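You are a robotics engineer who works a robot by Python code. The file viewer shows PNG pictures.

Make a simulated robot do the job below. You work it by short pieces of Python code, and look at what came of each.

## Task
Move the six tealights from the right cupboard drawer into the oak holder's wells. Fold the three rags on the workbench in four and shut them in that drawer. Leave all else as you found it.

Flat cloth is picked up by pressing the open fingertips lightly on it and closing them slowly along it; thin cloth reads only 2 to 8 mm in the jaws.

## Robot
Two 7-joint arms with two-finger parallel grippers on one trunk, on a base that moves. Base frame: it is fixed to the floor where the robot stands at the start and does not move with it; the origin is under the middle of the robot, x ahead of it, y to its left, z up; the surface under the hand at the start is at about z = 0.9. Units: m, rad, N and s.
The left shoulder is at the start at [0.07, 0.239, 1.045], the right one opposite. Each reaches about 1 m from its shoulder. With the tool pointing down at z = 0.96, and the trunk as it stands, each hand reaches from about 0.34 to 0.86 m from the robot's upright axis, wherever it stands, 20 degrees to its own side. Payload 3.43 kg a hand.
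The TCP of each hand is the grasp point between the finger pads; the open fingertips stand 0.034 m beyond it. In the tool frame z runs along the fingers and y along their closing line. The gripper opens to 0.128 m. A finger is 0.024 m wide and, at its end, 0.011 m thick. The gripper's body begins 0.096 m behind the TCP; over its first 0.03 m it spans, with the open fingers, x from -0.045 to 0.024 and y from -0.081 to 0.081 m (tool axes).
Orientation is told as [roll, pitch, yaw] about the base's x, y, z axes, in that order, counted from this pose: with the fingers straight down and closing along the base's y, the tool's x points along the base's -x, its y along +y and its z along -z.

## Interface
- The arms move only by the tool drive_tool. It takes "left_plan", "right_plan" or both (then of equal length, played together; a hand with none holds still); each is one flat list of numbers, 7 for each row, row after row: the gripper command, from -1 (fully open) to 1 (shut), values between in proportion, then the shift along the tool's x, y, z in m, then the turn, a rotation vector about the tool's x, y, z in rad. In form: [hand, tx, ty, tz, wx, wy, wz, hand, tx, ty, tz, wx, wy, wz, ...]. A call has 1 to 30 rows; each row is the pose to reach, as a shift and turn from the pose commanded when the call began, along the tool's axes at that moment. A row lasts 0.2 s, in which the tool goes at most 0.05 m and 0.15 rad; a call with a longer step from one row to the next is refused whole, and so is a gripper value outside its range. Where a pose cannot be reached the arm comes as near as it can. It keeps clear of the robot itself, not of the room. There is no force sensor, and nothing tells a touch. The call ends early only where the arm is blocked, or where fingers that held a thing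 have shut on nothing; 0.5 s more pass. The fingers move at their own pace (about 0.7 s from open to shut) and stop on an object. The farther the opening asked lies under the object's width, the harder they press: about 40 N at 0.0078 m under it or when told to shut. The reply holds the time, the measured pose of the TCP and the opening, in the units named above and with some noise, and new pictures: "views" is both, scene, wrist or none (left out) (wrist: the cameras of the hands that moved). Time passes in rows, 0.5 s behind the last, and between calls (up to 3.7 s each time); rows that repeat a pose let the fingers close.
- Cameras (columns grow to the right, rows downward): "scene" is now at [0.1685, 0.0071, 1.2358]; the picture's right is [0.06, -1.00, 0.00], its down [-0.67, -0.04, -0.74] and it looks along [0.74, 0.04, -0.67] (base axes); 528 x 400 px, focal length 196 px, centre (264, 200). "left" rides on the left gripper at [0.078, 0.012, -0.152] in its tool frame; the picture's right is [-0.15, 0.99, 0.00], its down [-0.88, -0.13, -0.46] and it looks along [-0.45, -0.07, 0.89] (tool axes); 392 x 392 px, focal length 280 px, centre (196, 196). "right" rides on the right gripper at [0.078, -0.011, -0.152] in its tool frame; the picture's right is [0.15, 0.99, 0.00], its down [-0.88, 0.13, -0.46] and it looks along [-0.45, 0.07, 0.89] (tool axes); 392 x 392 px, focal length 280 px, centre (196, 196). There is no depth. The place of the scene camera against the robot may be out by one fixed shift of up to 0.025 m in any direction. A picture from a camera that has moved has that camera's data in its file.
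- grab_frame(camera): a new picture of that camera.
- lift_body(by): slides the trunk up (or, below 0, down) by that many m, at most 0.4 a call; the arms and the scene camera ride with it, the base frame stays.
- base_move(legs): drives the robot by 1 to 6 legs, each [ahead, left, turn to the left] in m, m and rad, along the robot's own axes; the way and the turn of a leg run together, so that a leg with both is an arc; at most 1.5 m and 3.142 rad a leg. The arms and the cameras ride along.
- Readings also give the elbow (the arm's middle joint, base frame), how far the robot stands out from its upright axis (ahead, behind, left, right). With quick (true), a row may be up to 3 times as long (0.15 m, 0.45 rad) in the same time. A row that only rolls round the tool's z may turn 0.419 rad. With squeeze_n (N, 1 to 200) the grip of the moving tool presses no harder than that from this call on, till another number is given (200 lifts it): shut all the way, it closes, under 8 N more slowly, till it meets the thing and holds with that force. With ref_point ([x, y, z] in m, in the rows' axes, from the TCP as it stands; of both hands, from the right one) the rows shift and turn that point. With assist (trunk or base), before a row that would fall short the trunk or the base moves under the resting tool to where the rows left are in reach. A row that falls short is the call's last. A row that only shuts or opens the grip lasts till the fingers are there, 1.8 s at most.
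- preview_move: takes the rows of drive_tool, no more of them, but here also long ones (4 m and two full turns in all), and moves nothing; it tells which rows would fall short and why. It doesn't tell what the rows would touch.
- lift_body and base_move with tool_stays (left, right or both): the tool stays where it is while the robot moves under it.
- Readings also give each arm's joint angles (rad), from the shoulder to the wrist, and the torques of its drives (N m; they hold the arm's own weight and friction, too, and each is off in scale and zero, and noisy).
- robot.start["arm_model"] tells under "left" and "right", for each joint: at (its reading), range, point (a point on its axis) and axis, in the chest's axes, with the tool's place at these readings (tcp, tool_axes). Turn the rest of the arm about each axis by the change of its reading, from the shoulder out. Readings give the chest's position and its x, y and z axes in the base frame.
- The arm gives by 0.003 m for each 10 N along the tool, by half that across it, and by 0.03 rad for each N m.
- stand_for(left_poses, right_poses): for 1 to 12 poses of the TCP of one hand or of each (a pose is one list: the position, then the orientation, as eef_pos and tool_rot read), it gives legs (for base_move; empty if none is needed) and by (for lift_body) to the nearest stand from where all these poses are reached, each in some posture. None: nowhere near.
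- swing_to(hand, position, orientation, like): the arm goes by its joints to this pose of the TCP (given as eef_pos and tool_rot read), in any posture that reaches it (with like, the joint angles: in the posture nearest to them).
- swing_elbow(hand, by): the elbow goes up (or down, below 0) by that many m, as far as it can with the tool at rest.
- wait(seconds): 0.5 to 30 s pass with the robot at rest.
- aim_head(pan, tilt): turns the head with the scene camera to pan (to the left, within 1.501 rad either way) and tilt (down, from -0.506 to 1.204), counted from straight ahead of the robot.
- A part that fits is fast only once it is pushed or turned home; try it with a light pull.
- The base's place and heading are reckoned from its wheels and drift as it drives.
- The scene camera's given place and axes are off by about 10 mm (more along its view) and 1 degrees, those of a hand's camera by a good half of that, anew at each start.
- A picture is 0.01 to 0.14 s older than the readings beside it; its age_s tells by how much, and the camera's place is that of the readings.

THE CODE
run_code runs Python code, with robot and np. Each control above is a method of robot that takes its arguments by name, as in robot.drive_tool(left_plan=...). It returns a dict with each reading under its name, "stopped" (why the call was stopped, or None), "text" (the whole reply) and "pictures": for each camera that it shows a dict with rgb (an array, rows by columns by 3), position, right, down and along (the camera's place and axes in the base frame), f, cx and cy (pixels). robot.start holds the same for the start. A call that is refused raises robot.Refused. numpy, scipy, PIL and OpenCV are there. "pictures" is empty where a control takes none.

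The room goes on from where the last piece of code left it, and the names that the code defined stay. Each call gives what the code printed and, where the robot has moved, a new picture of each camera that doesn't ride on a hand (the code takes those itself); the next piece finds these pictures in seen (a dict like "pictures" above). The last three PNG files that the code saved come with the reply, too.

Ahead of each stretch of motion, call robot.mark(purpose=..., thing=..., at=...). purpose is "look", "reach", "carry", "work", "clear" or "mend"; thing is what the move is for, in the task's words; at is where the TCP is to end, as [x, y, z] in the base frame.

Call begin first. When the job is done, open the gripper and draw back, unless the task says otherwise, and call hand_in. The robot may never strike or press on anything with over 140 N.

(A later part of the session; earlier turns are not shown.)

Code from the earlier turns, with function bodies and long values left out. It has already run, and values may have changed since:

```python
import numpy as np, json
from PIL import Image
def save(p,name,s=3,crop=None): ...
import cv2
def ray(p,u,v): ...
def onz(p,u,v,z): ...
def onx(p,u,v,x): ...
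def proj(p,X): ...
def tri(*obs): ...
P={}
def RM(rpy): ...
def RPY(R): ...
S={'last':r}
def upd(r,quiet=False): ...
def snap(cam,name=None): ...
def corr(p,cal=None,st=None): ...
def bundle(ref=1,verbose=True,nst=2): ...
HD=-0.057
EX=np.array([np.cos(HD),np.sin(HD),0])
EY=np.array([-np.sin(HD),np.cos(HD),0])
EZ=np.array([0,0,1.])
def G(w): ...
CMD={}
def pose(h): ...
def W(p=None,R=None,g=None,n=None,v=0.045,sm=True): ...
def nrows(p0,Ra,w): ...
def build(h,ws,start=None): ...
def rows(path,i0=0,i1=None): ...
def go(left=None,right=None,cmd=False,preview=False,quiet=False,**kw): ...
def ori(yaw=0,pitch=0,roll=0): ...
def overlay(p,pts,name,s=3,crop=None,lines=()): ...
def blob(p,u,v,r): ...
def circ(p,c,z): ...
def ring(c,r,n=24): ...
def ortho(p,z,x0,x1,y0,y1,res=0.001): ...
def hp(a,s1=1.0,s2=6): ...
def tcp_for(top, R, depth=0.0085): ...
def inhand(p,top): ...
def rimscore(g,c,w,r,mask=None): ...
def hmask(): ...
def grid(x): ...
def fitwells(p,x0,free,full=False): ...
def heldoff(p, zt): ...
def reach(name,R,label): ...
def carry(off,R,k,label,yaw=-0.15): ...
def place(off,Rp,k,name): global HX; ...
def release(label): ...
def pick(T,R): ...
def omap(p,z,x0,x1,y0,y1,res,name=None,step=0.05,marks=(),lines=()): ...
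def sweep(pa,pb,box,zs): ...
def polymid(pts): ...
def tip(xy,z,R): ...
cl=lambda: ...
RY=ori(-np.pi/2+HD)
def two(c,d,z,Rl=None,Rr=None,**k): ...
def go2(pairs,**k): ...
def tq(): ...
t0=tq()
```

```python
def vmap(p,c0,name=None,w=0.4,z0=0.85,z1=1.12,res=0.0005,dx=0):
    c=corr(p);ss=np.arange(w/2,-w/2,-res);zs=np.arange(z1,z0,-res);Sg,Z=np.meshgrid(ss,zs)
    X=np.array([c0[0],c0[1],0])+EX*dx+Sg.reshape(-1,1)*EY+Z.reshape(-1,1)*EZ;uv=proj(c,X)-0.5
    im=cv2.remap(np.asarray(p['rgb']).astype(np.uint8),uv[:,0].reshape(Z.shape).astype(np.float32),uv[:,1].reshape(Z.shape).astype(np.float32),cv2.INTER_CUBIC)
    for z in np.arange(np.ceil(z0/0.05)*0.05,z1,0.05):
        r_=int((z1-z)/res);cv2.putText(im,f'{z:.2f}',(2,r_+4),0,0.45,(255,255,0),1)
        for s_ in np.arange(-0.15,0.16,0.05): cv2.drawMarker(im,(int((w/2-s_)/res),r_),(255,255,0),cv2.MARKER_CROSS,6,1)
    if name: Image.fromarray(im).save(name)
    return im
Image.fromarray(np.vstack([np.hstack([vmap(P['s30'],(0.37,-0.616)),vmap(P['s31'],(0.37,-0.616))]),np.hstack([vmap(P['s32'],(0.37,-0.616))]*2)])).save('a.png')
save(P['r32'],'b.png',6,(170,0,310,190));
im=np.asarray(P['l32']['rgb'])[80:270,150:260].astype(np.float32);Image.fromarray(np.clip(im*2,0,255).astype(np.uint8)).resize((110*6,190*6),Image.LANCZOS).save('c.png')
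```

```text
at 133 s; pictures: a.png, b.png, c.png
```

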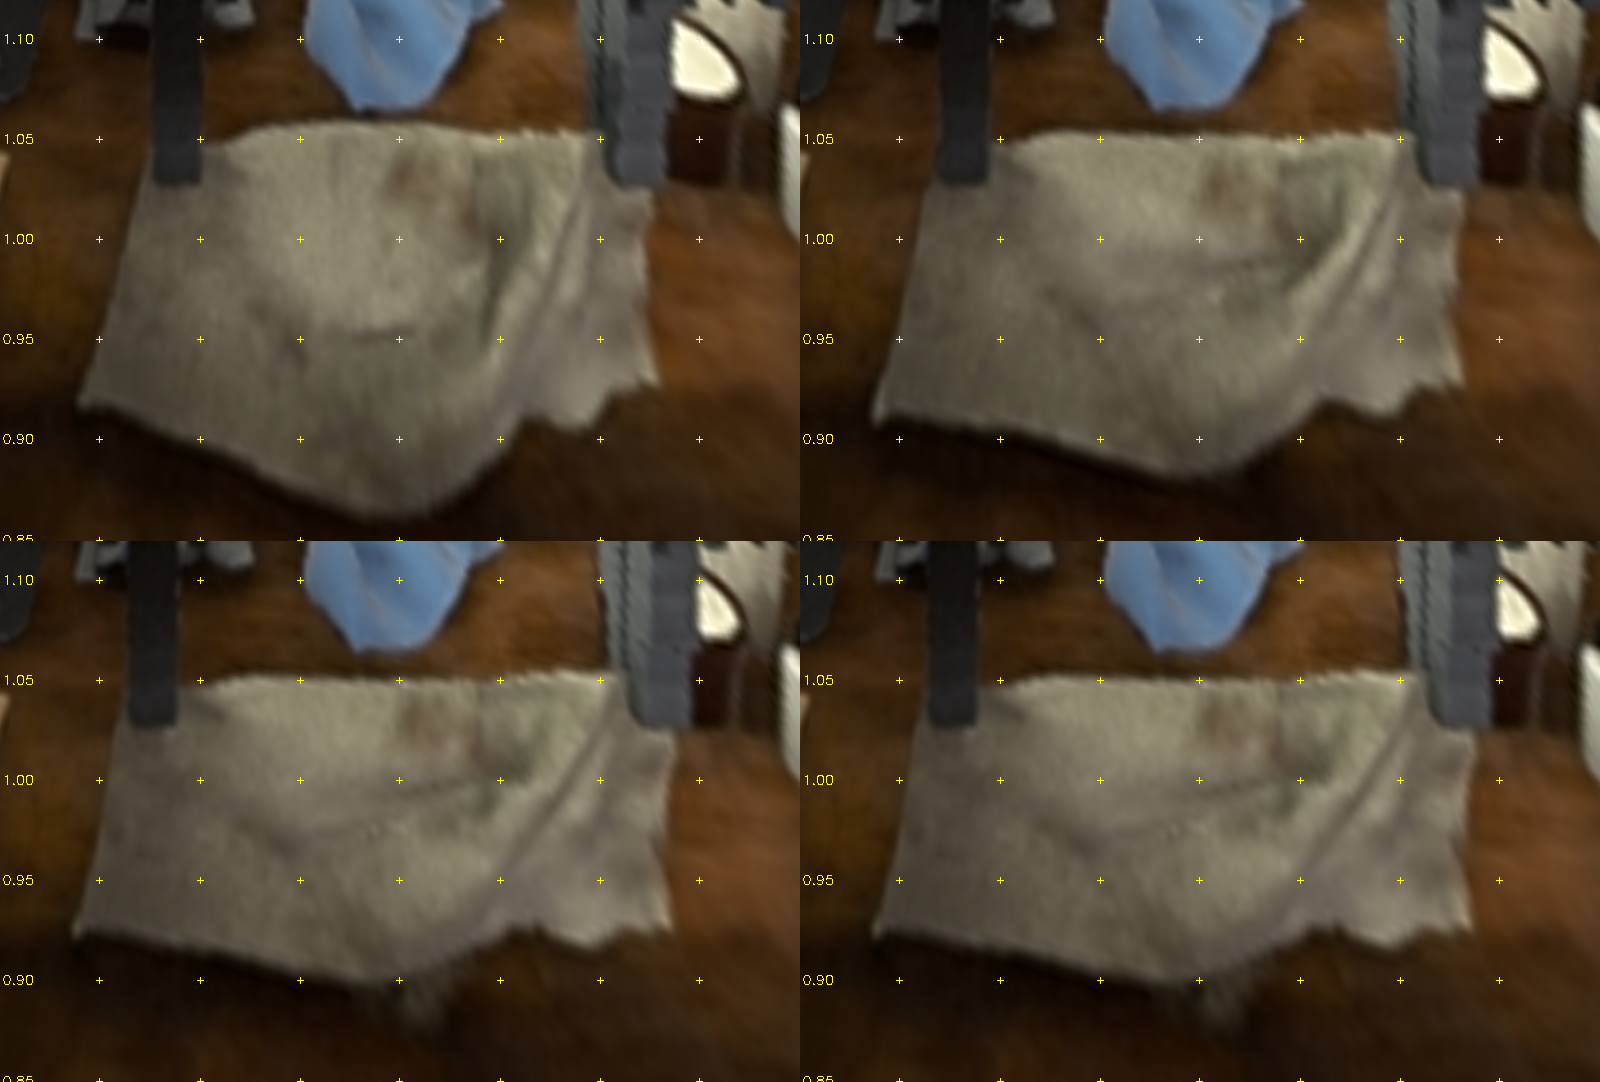

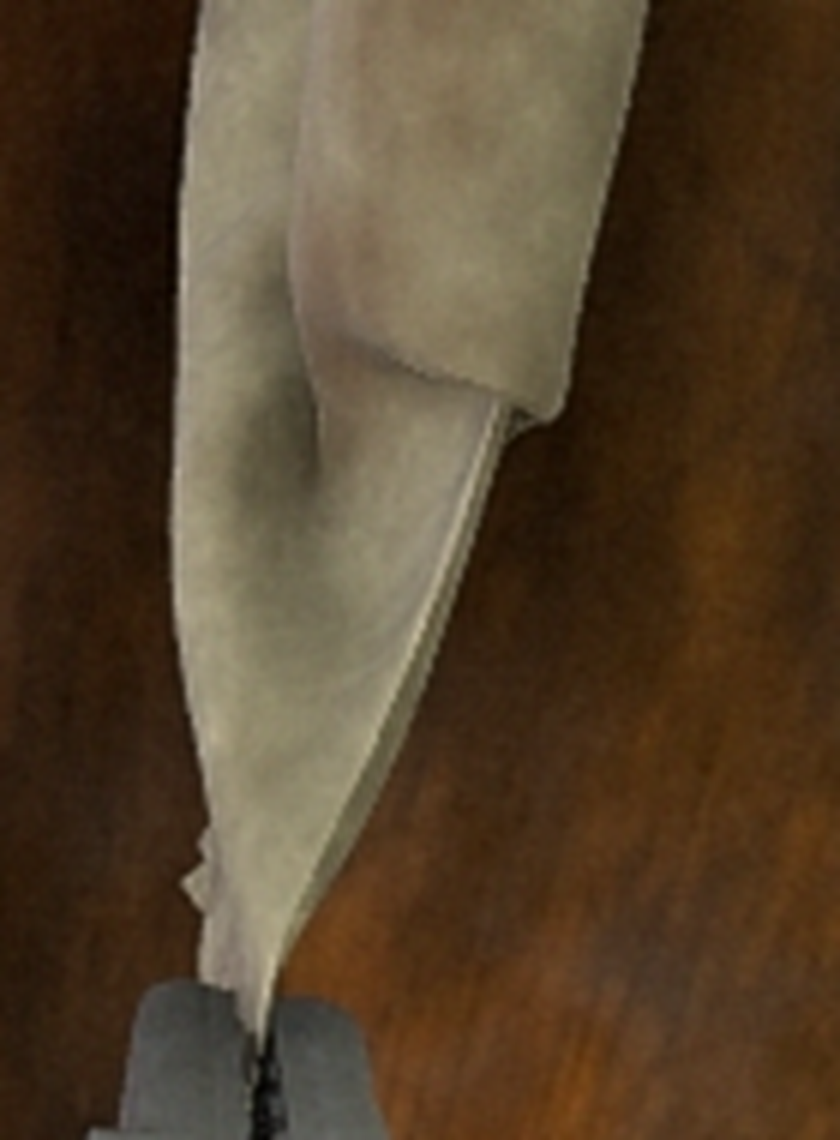

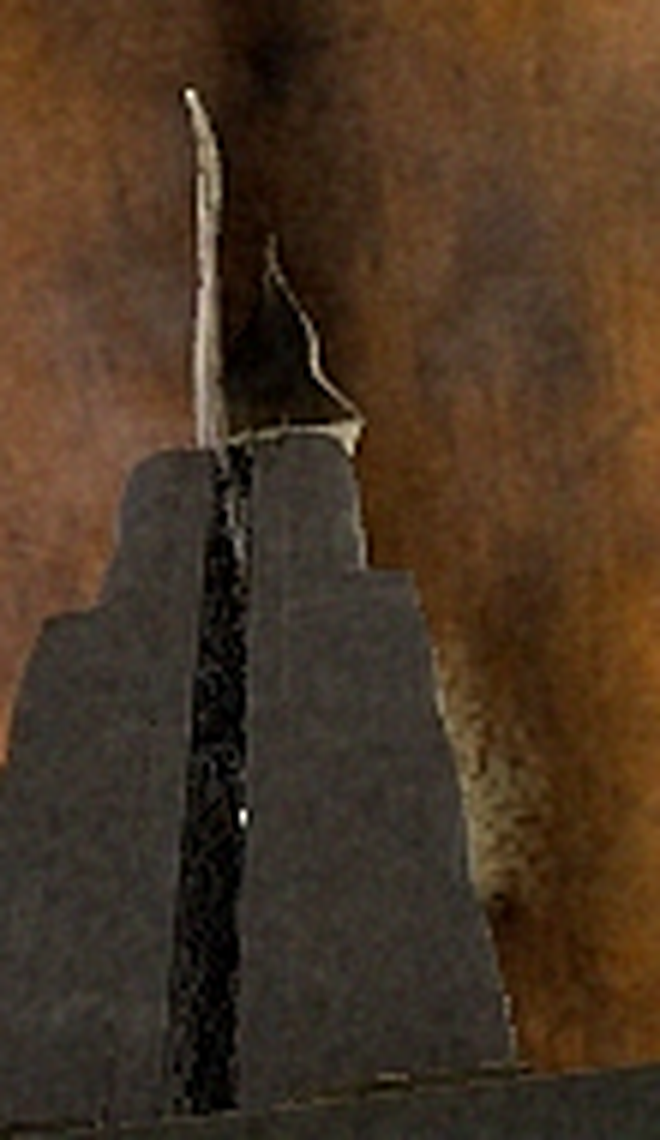

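```python
t0=tq()
go2([two((0.37,-0.616),0.268,1.075,n=3)],cmd=True)
print('dist',np.linalg.norm(pose('left')[0]-pose('right')[0]),[tq()[h]-t0[h] for h in t0])
save(snap('right','r33'),'a.png',2);save(snap('left','l33'),'b.png',2);vmap(snap('scene','s33'),(0.37,-0.616),'c.png');
```

```text
t 133.9 stopped None | base [-0.1139, -0.4305, -0.054] chest z 1.2237
  left [0.3778, -0.4826, 1.0754] [0.002, 0.002, -1.63] gap 0.0029 q [1.705, 0.255, -1.482, 1.904, 1.73, -1.644, 0.087] elb [0.39, -0.145, 1.284]
  right [0.3615, -0.7491, 1.074] [0.005, -0.002, -1.628] gap 0.0026 q [2.183, 0.932, -2.1, 2.147, -1.292, 1.37, -0.478] elb [0.159, -1.016, 1.37]
dist 0.26700168538793906 [array([-0.68, -0.17, -0.29, -0.8 , -0.05, -0.06, -0.12]), array([-1.58, -0.55,  0.17, -0.79, -0.01, -0.05,  0.06])]
at 135 s; pictures: scene, a.png, b.png, c.png
```

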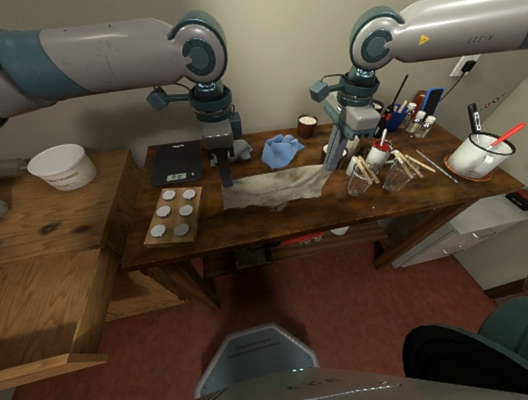

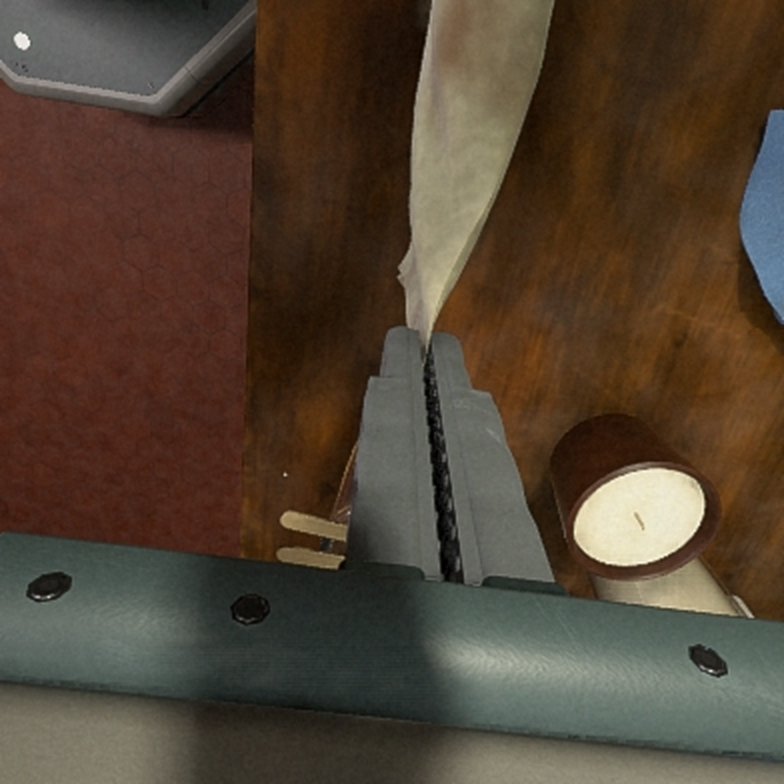

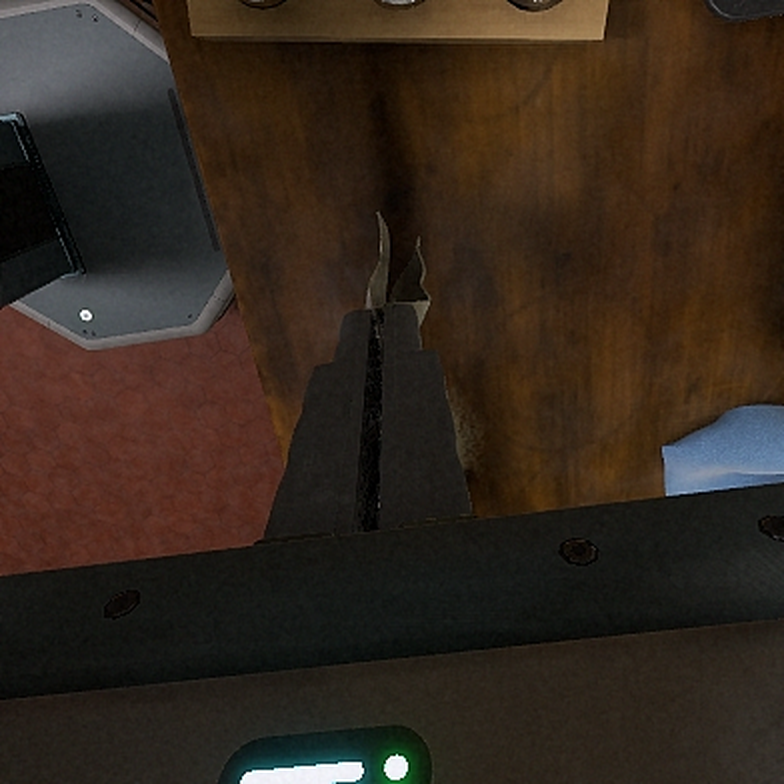

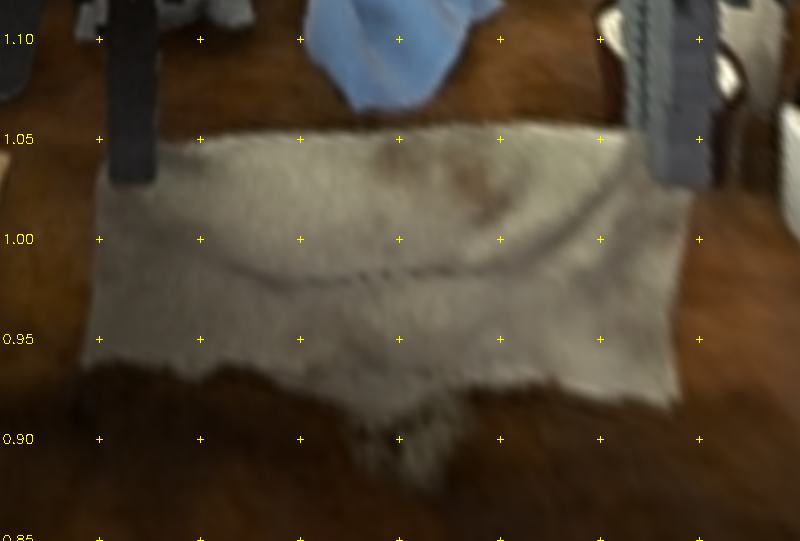

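```python
robot.mark(purpose='work',thing='cream rag (lay the first fold)',at=[0.507,-0.76,0.944])
c0=np.array([0.37,-0.616,0])
def cx(a): return (c0+EX*a)[:2]
go2([two(cx(0.012),0.271,1.048,n=2),two(cx(0.05),0.272,1.025,n=2),two(cx(0.125),0.272,0.962,n=4),two(cx(0.145),0.272,0.944,n=2)],cmd=True)
save(snap('right','r34'),'a.png',2);save(snap('left','l34'),'b.png',2);omap(snap('scene','s34'),0.902,0.25,0.65,-0.9,-0.4,0.0006,'c.png');
```

```text
t 137.9 stopped None | base [-0.1139, -0.4305, -0.054] chest z 1.2236
  left [0.5221, -0.4887, 0.9439] [0.002, 0.002, -1.63] gap 0.0029 q [1.52, 0.192, -1.604, 1.436, 1.522, -1.518, -0.326] elb [0.396, -0.172, 1.201]
  right [0.5063, -0.7599, 0.9435] [0.004, -0.002, -1.628] gap 0.0026 q [1.861, 0.724, -2.14, 1.667, -1.388, 1.183, -0.723] elb [0.255, -0.957, 1.304]
at 138 s; pictures: scene, a.png, b.png, c.png
```

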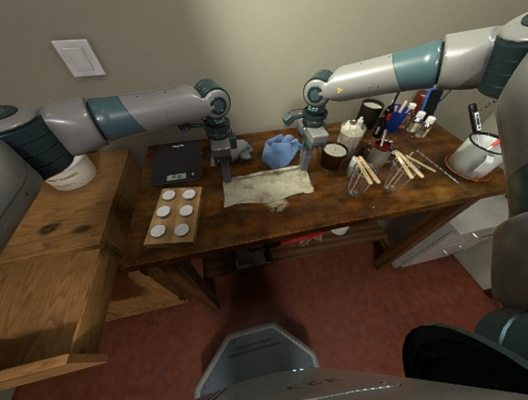

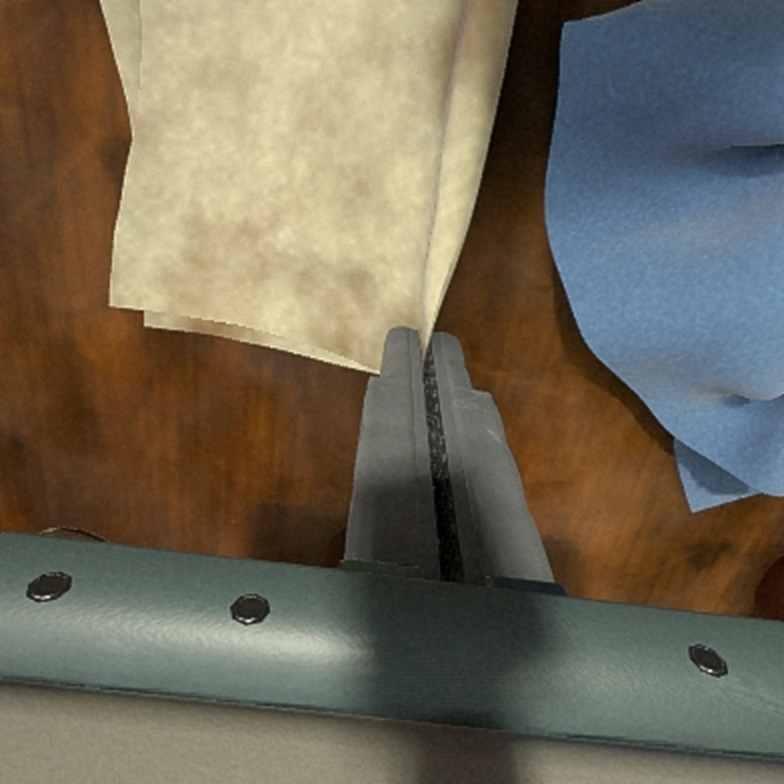

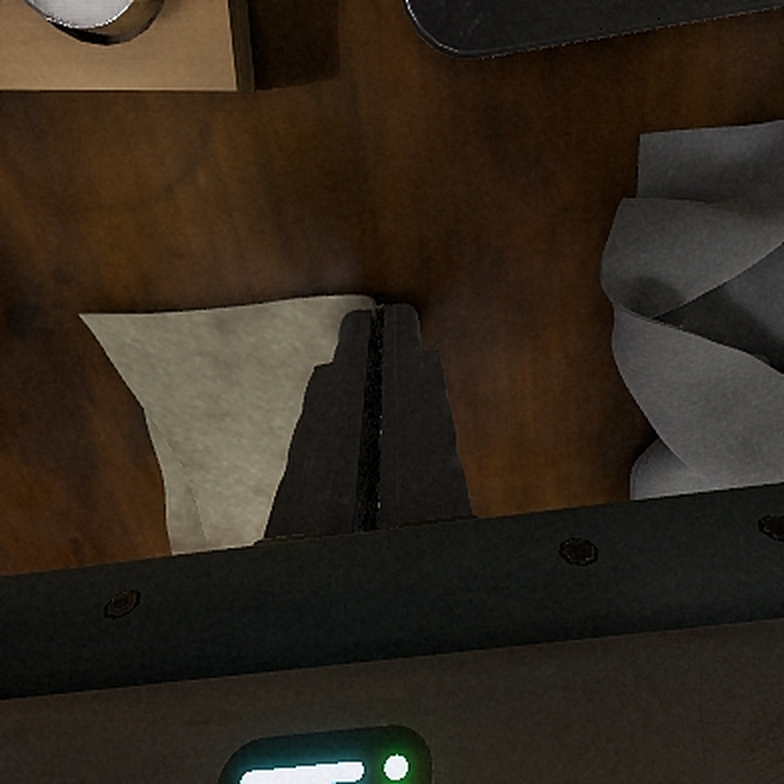

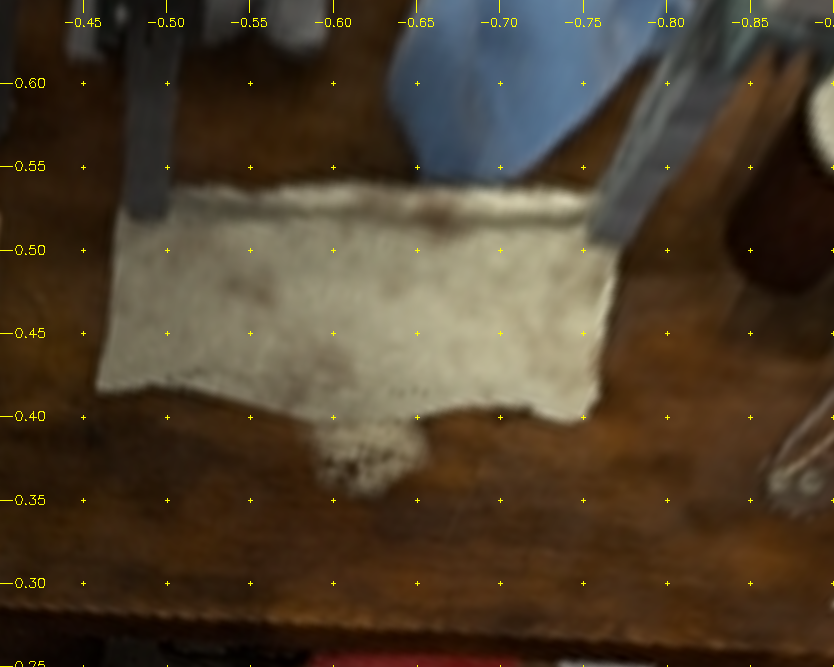

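```python
robot.mark(purpose='clear',thing='cream rag',at=[0.51,-0.76,0.99])
go(left=[W(g=G(0.026),n=1)],right=[W(g=G(0.026),n=1)],cmd=True,quiet=True)
pl,pr=CMD['left'][0],CMD['right'][0]
wl=[W(pl+EZ*0.035+EX*0.004,n=2),W([0.475,-0.60,1.01],ori(HD),G(0.05),n=11)]
wr=[W(pr+EZ*0.035+EX*0.004,n=2),W([0.52,-0.81,1.06],ori(-1.1),n=4),W([0.56,-0.83,1.10],ori(-0.2),G(0.06),n=7)]
r=go(left=wl,right=wr,cmd=True,preview=True)
if 'every row' in r['text']:
    robot.mark(purpose='reach',thing='cream rag (middle of the strip)',at=[0.465,-0.62,0.935])
    go(left=wl,right=wr,cmd=True)
    save(snap('right','r35'),'a.png',3);save(snap('left','l35'),'b.png',3);omap(snap('scene','s35'),0.902,0.25,0.65,-0.9,-0.4,0.0006,'c.png');
```

```text
rows 13 every row is in reach
t 141.8 stopped None | base [-0.1139, -0.4306, -0.054] chest z 1.2242
  left [0.475, -0.6002, 1.0098] [0.009, 0.0, -0.054] gap 0.0512 q [1.613, -0.038, -1.564, 1.337, 1.604, -1.592, 1.377] elb [0.39, -0.271, 1.243]
  right [0.5602, -0.8294, 1.1001] [-0.004, 0.0, -0.195] gap 0.0595 q [1.955, 0.737, -1.934, 1.342, -1.281, 1.541, -2.452] elb [0.243, -0.958, 1.34]
at 142 s; pictures: scene, a.png, b.png, c.png
```

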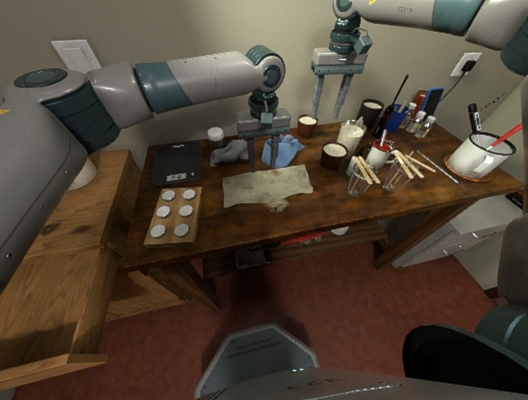

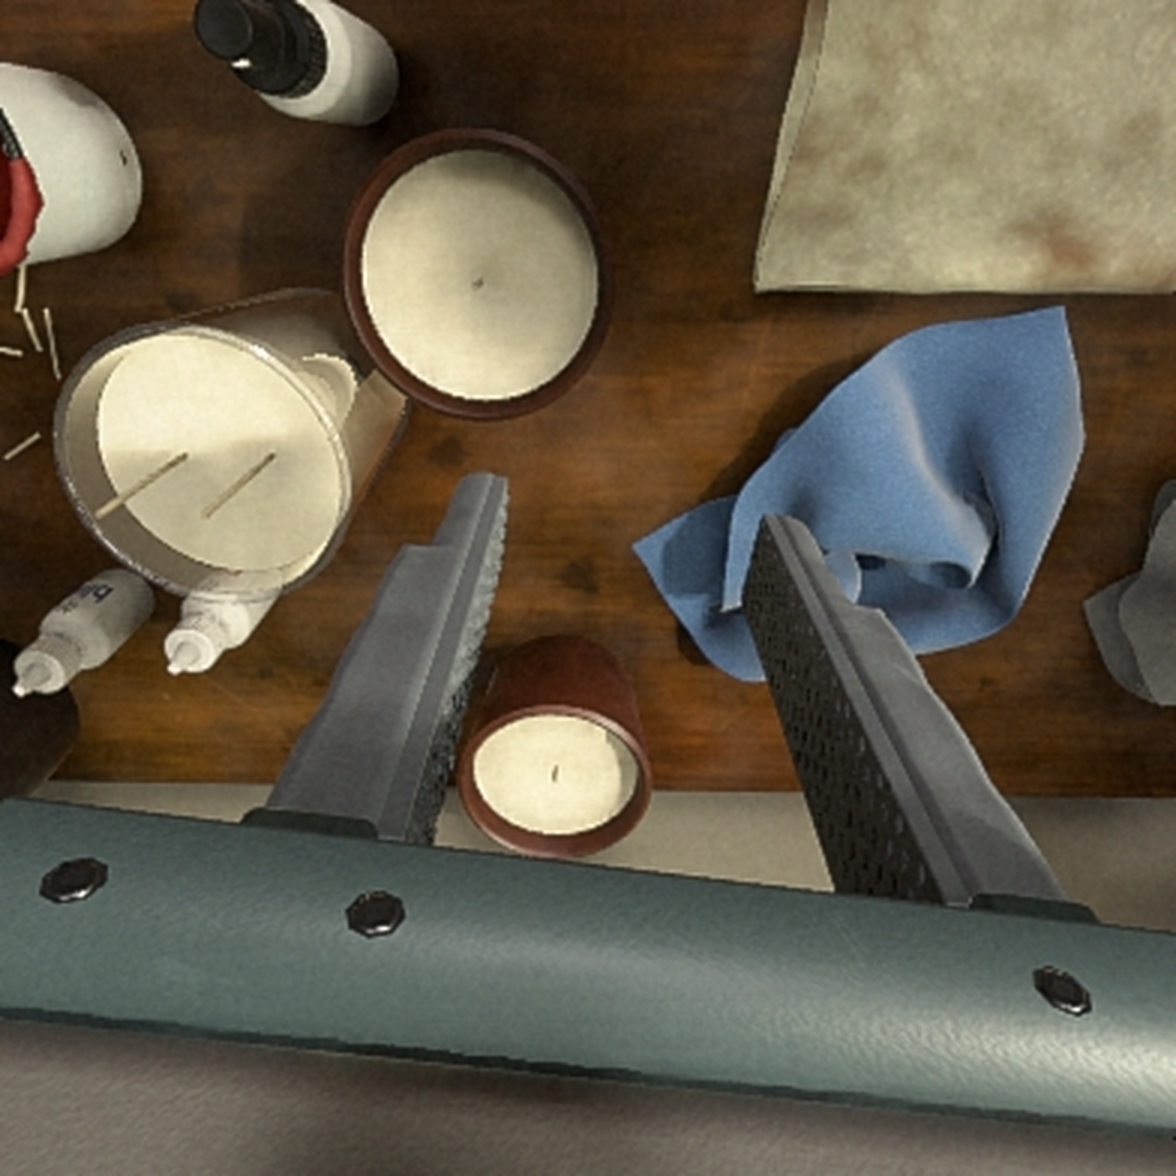

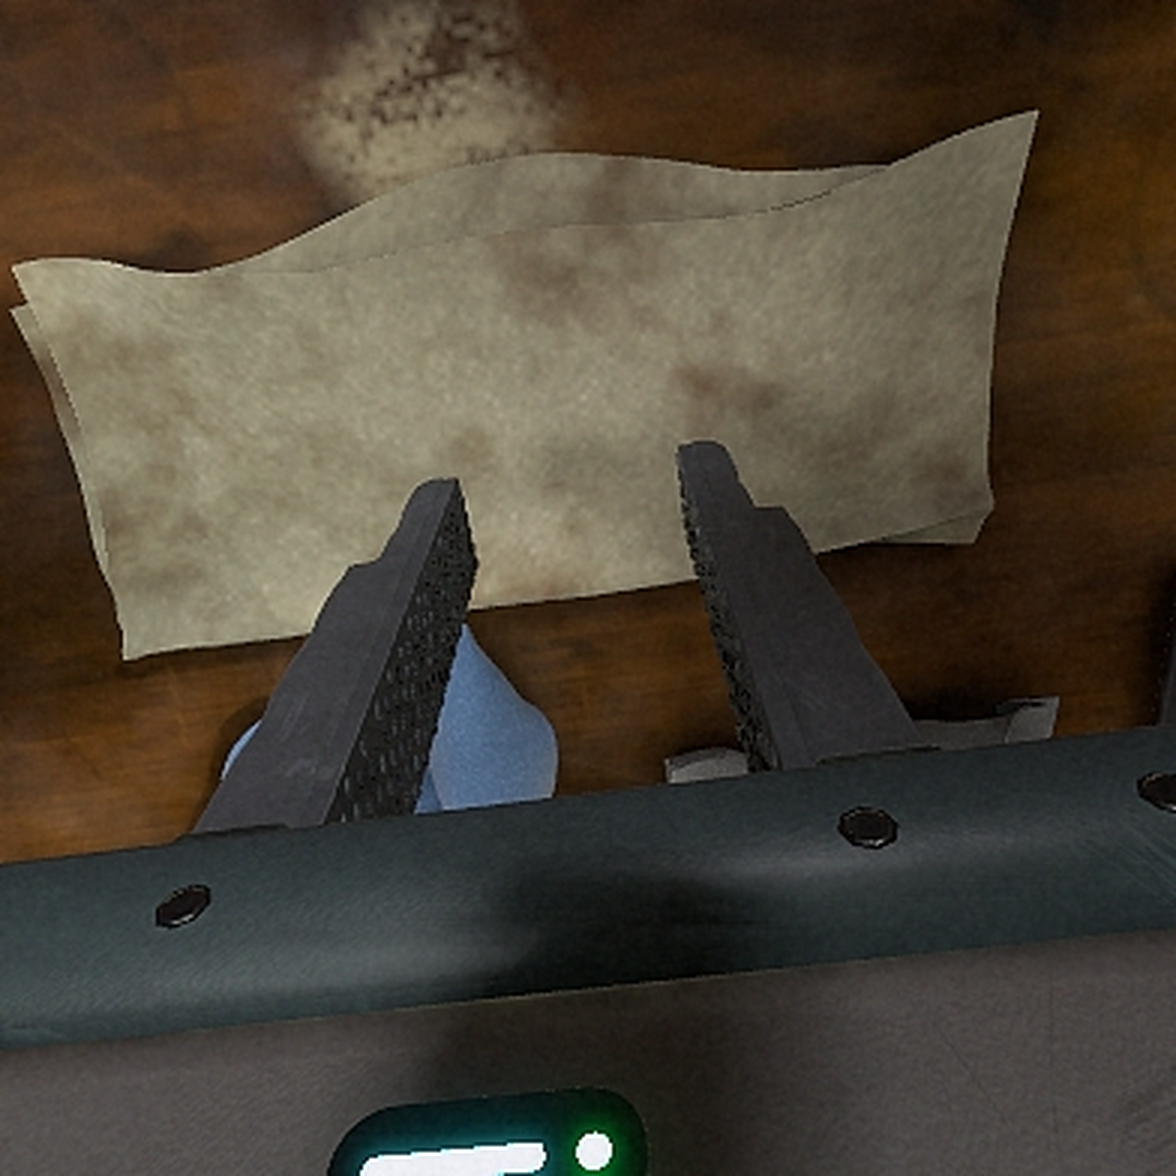

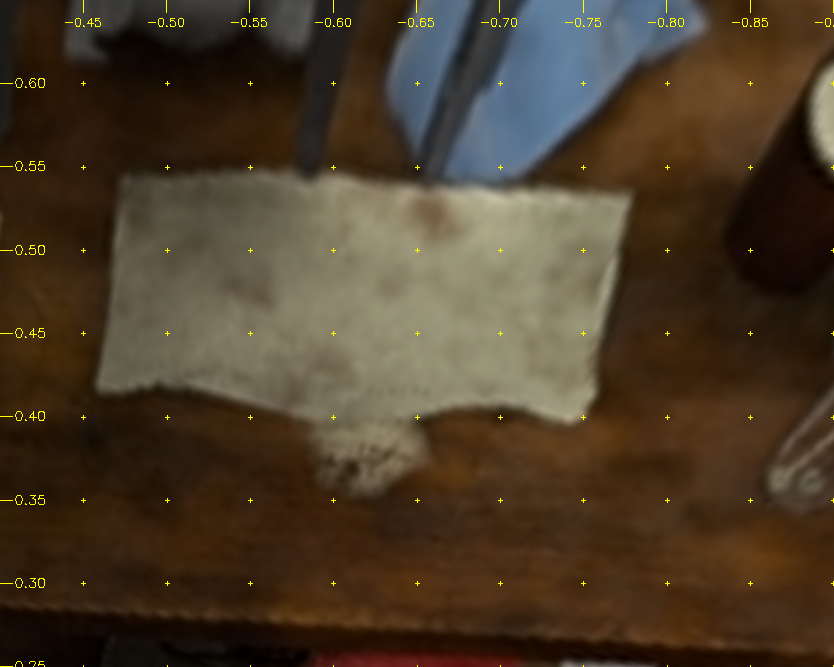

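```python
c=corr(P['l35'])
Lp=[onz(c,u/3,v/3,0.903) for u,v in((1040,111),(1000,270),(990,480),(976,541))];Rp_=[onz(c,u/3,v/3,0.903) for u,v in((12,266),(10,311),(85,470),(126,660))]
print(np.array(Lp),np.array(Rp_),onz(c,570/3,225/3,0.903),onz(c,570/3,152/3,0.9),onz(c,570/3,597/3,0.905))
mid=(np.mean(Lp,0)+np.mean(Rp_,0))/2;d=np.mean(Lp,0)-np.mean(Rp_,0);print(mid,np.arctan2(-d[0],d[1]),np.linalg.norm(d))
```

```text
[[ 0.4158 -0.4585  0.903 ]
 [ 0.4554 -0.4683  0.903 ]
 [ 0.5218 -0.47    0.903 ]
 [ 0.5434 -0.4743  0.903 ]] [[ 0.3966 -0.7503  0.903 ]
 [ 0.408  -0.7572  0.903 ]
 [ 0.4582 -0.7587  0.903 ]
 [ 0.5282 -0.778   0.903 ]] [ 0.4182 -0.5898  0.903 ] [ 0.4001 -0.5859  0.9   ] [ 0.535  -0.6146  0.905 ]
[ 0.4659 -0.6144  0.903 ] -0.12308406414539405 0.2955882227929864
at 142 s; pictures: none, as the robot has not moved
```

```python
Rs=ori(-0.11);g2=tip((0.472,-0.6155),0.8995,Rs)
robot.mark(purpose='work',thing='cream rag (pinch, second fold)',at=[float(a) for a in g2])
t0=tq()
go(left=[W(g2+EZ*0.012,Rs,v=0.035),W(g2,n=2)],quiet=True)
print(pose('left')[0]-g2,tq()['left']-t0['left'])
# closing rows carry a hair of motion, so that they keep the 0.2 s pace
def closing(g,n=8,to=0.014): return [W(g-EZ*0.0004,g=G(to),n=n),W(g=1,n=1)]
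go(left=closing(g2),cmd=True)
save(snap('left','l36'),'b.png',3);omap(snap('scene','s36'),0.902,0.25,0.65,-0.9,-0.4,0.0006,'c.png');
```

```text
[-0.0004 -0.0006  0.0026] [-3.34 -1.7  -2.31 -0.02 -0.18  0.19  0.01]
t 151.7 stopped None | base [-0.1139, -0.4305, -0.054] chest z 1.2242
  left [0.4716, -0.616, 0.9361] [-0.011, -0.002, -0.119] gap 0.0074 q [1.513, -0.068, -1.627, 1.302, 1.525, -1.494, 1.312] elb [0.388, -0.283, 1.198]
  right [0.5598, -0.8296, 1.1003] [-0.004, 0.0, -0.197] gap 0.0595 q [1.955, 0.737, -1.934, 1.34, -1.281, 1.541, -2.452] elb [0.243, -0.958, 1.34]
at 152 s; pictures: scene, b.png, c.png
```

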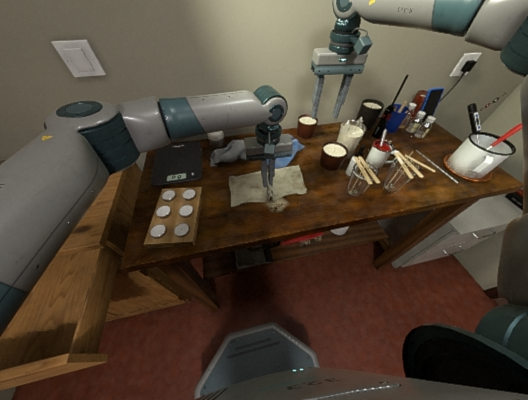

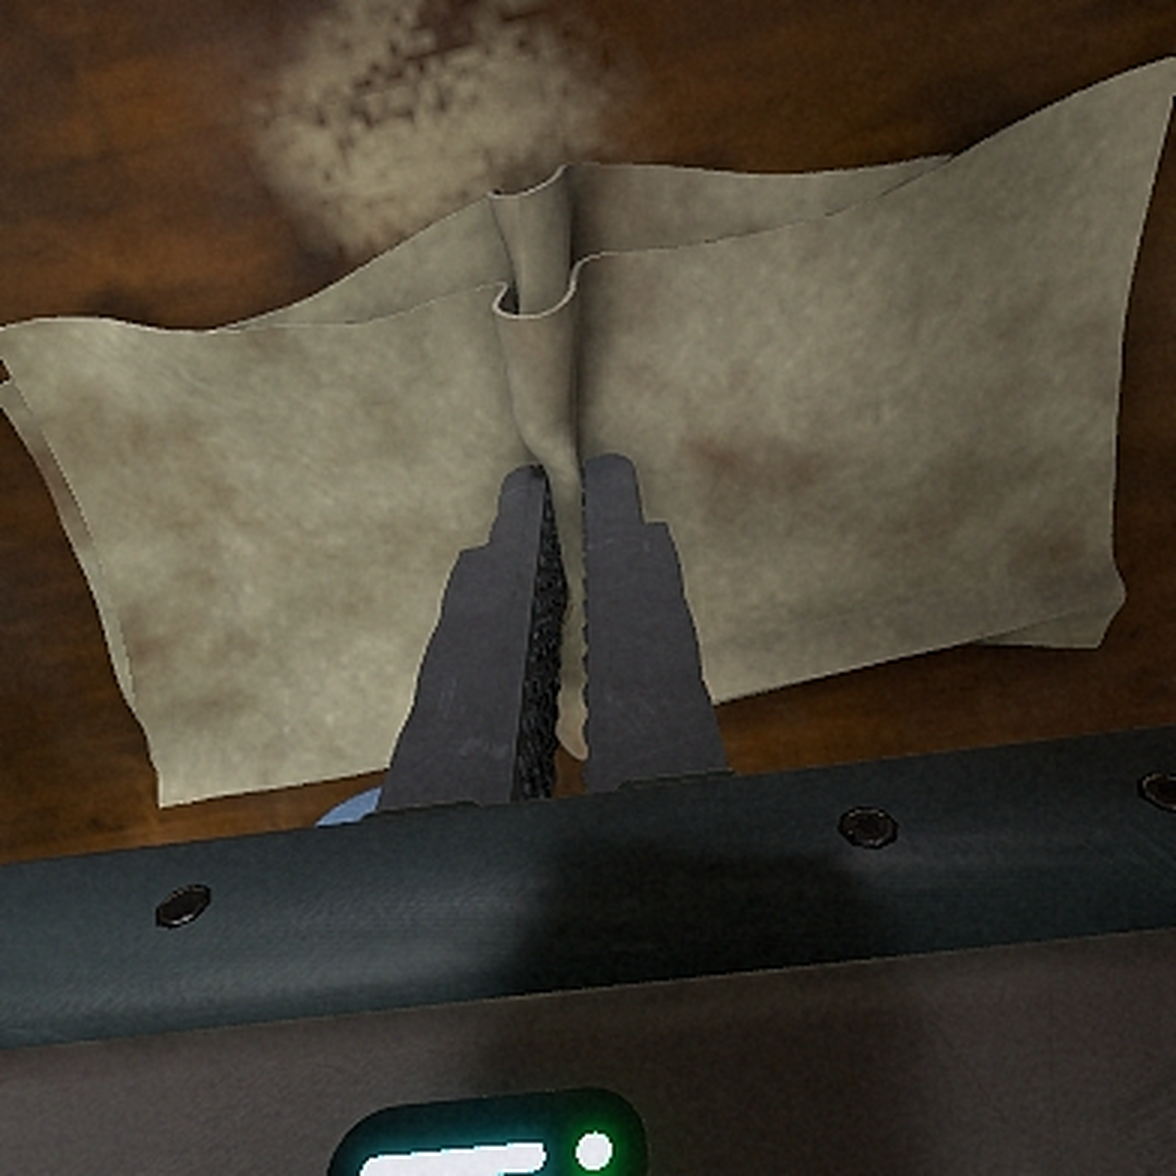

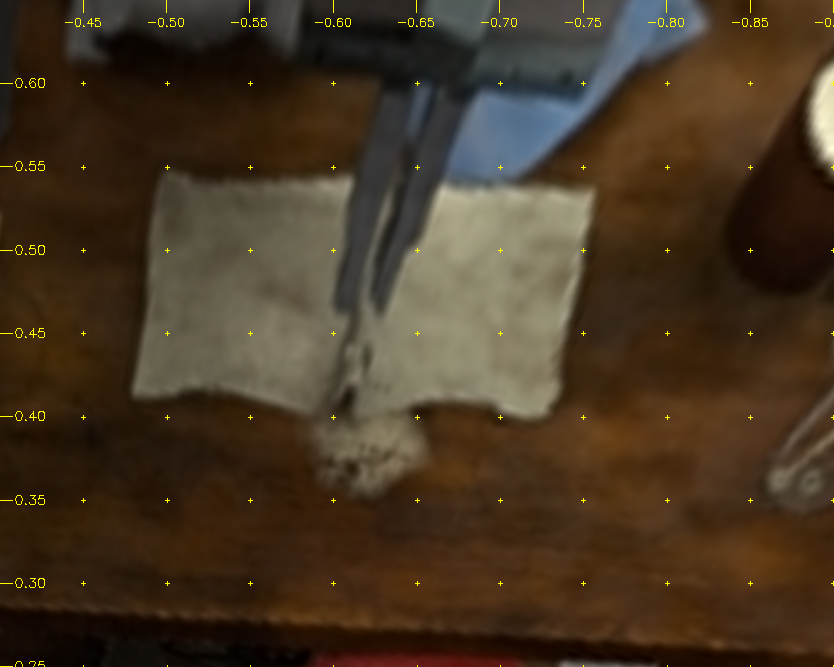

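```python
p0=CMD['left'][0];Rd=ori(HD)
w1=[W(p0+EZ*0.03,n=2),W(p0+[-0.01,0,0.13],v=0.035),W([0.43,-0.58,1.12],v=0.035)]
w2=[W([0.30,-0.15,1.11],Rd),W([0.265,0.02,1.03]),W([0.262,0.06,0.94],v=0.035)]
w3=[W([0.262,0.08,0.91]),W([0.254,0.245,0.797])]
r=go(left=w1+w2+w3,cmd=True,preview=True)
robot.mark(purpose='work',thing='cream rag (second fold)',at=[0.43,-0.58,1.12])
go(left=w1,cmd=True)
save(snap('left','l37'),'a.png',2);save(snap('scene','s37'),'b.png',6,(200,60,360,240));save(snap('right','r37'),'c.png',2)
```

```text
rows 32 every row is in reach
t 153.9 stopped None | base [-0.1139, -0.4305, -0.054] chest z 1.224
  left [0.4298, -0.5792, 1.1195] [-0.011, 0.0, -0.119] gap 0.0074 q [1.759, 0.028, -1.456, 1.503, 1.749, -1.689, 1.436] elb [0.386, -0.242, 1.309]
  right [0.5602, -0.8299, 1.1] [-0.004, 0.0, -0.197] gap 0.0595 q [1.953, 0.737, -1.93, 1.34, -1.283, 1.543, -2.452] elb [0.243, -0.958, 1.34]
at 155 s; pictures: scene, a.png, b.png, c.png
```

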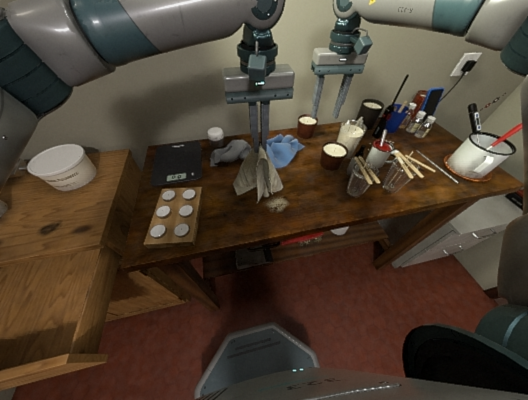

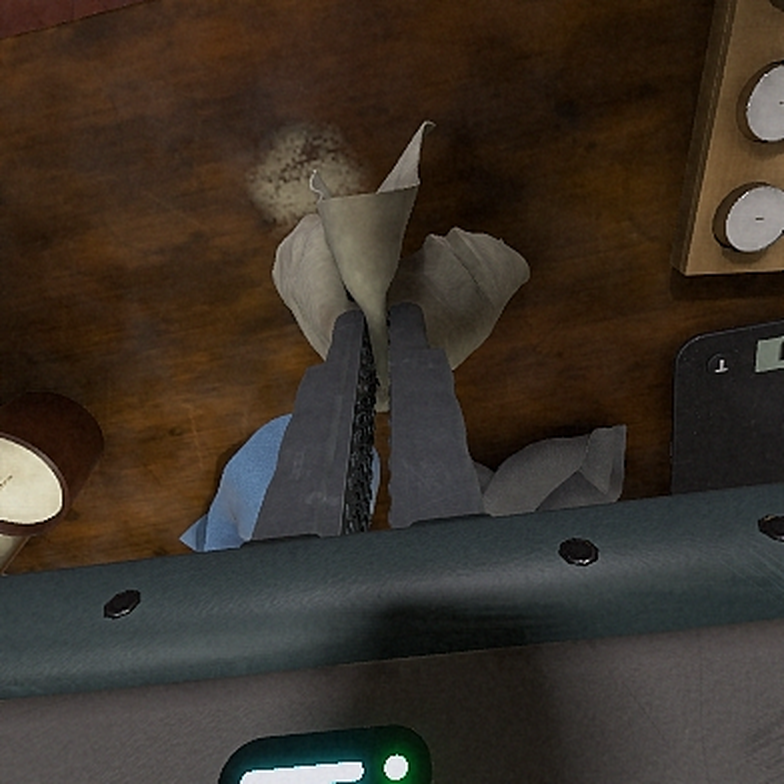

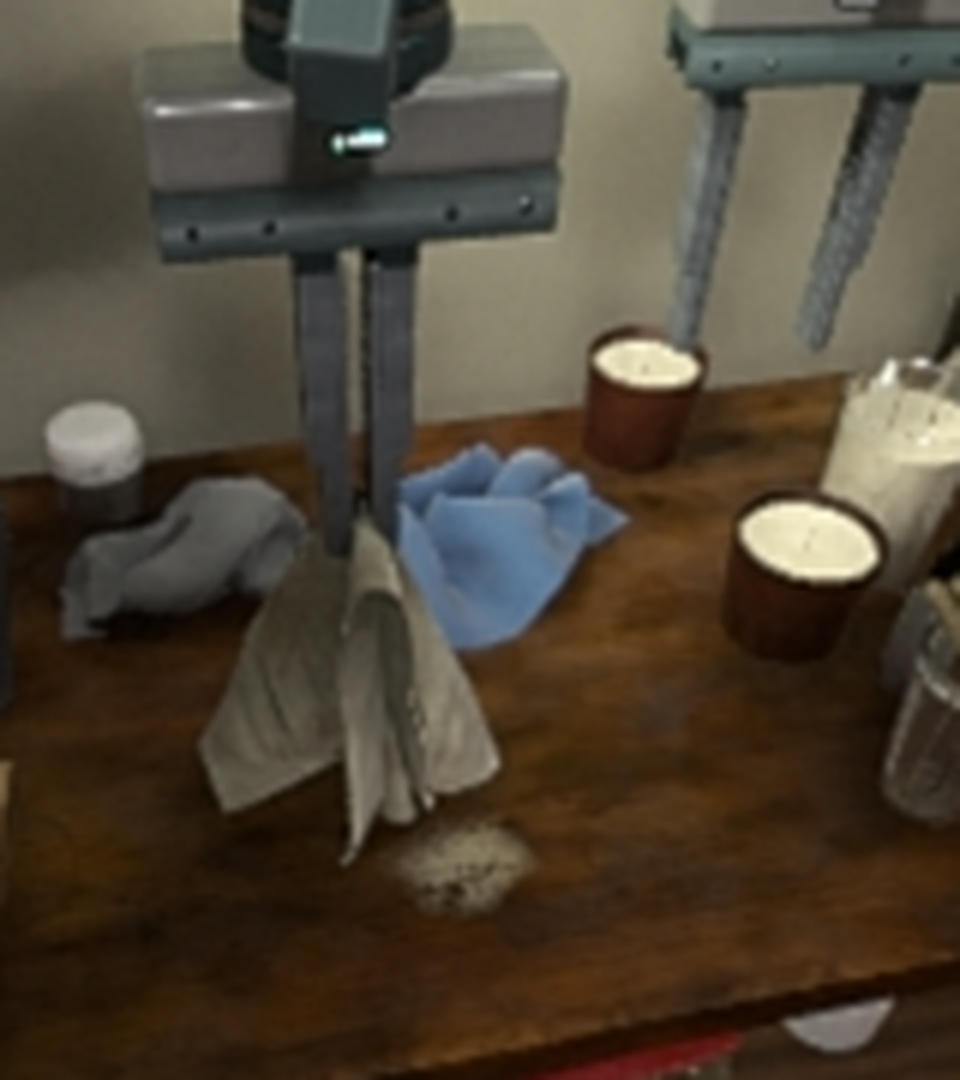

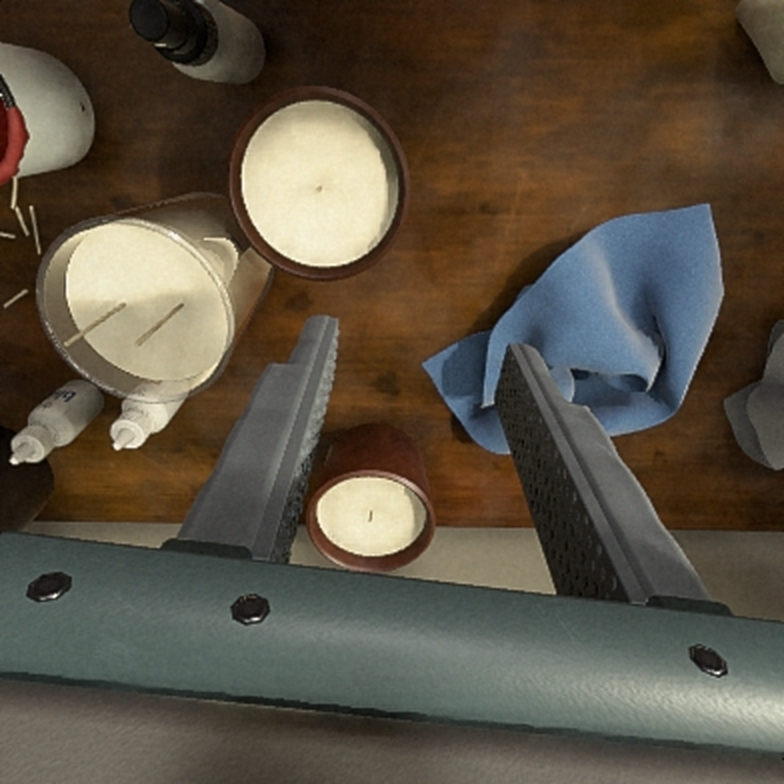

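```python
ws=[W([0.33,-0.60,1.085],RY,n=10),W([0.345,-0.601,1.058],n=1),W([0.40,-0.604,1.02],n=3),W([0.485,-0.609,0.958],n=4),W([0.50,-0.61,0.946],n=1)]
r=go(left=ws,cmd=True,preview=True)
if 'every row' in r['text']:
    robot.mark(purpose='work',thing='cream rag (lay the second fold)',at=[0.50,-0.61,0.946])
    go(left=ws,cmd=True)
    save(snap('left','l38'),'a.png',3);save(snap('scene','s38'),'b.png',8,(210,130,330,230));save(snap('right','r38'),'c.png',2)
```

```text
rows 20 every row is in reach
t 160.2 stopped None | base [-0.1139, -0.4305, -0.054] chest z 1.2245
  left [0.4997, -0.6103, 0.9457] [-0.004, -0.002, -1.628] gap 0.0022 q [1.487, -0.079, -1.552, 1.204, 1.484, -1.56, -0.291] elb [0.386, -0.287, 1.19]
  right [0.5598, -0.8295, 1.1002] [-0.004, 0.0, -0.197] gap 0.0595 q [1.962, 0.735, -1.948, 1.344, -1.274, 1.532, -2.452] elb [0.242, -0.958, 1.343]
at 160 s; pictures: scene, a.png, b.png, c.png
```

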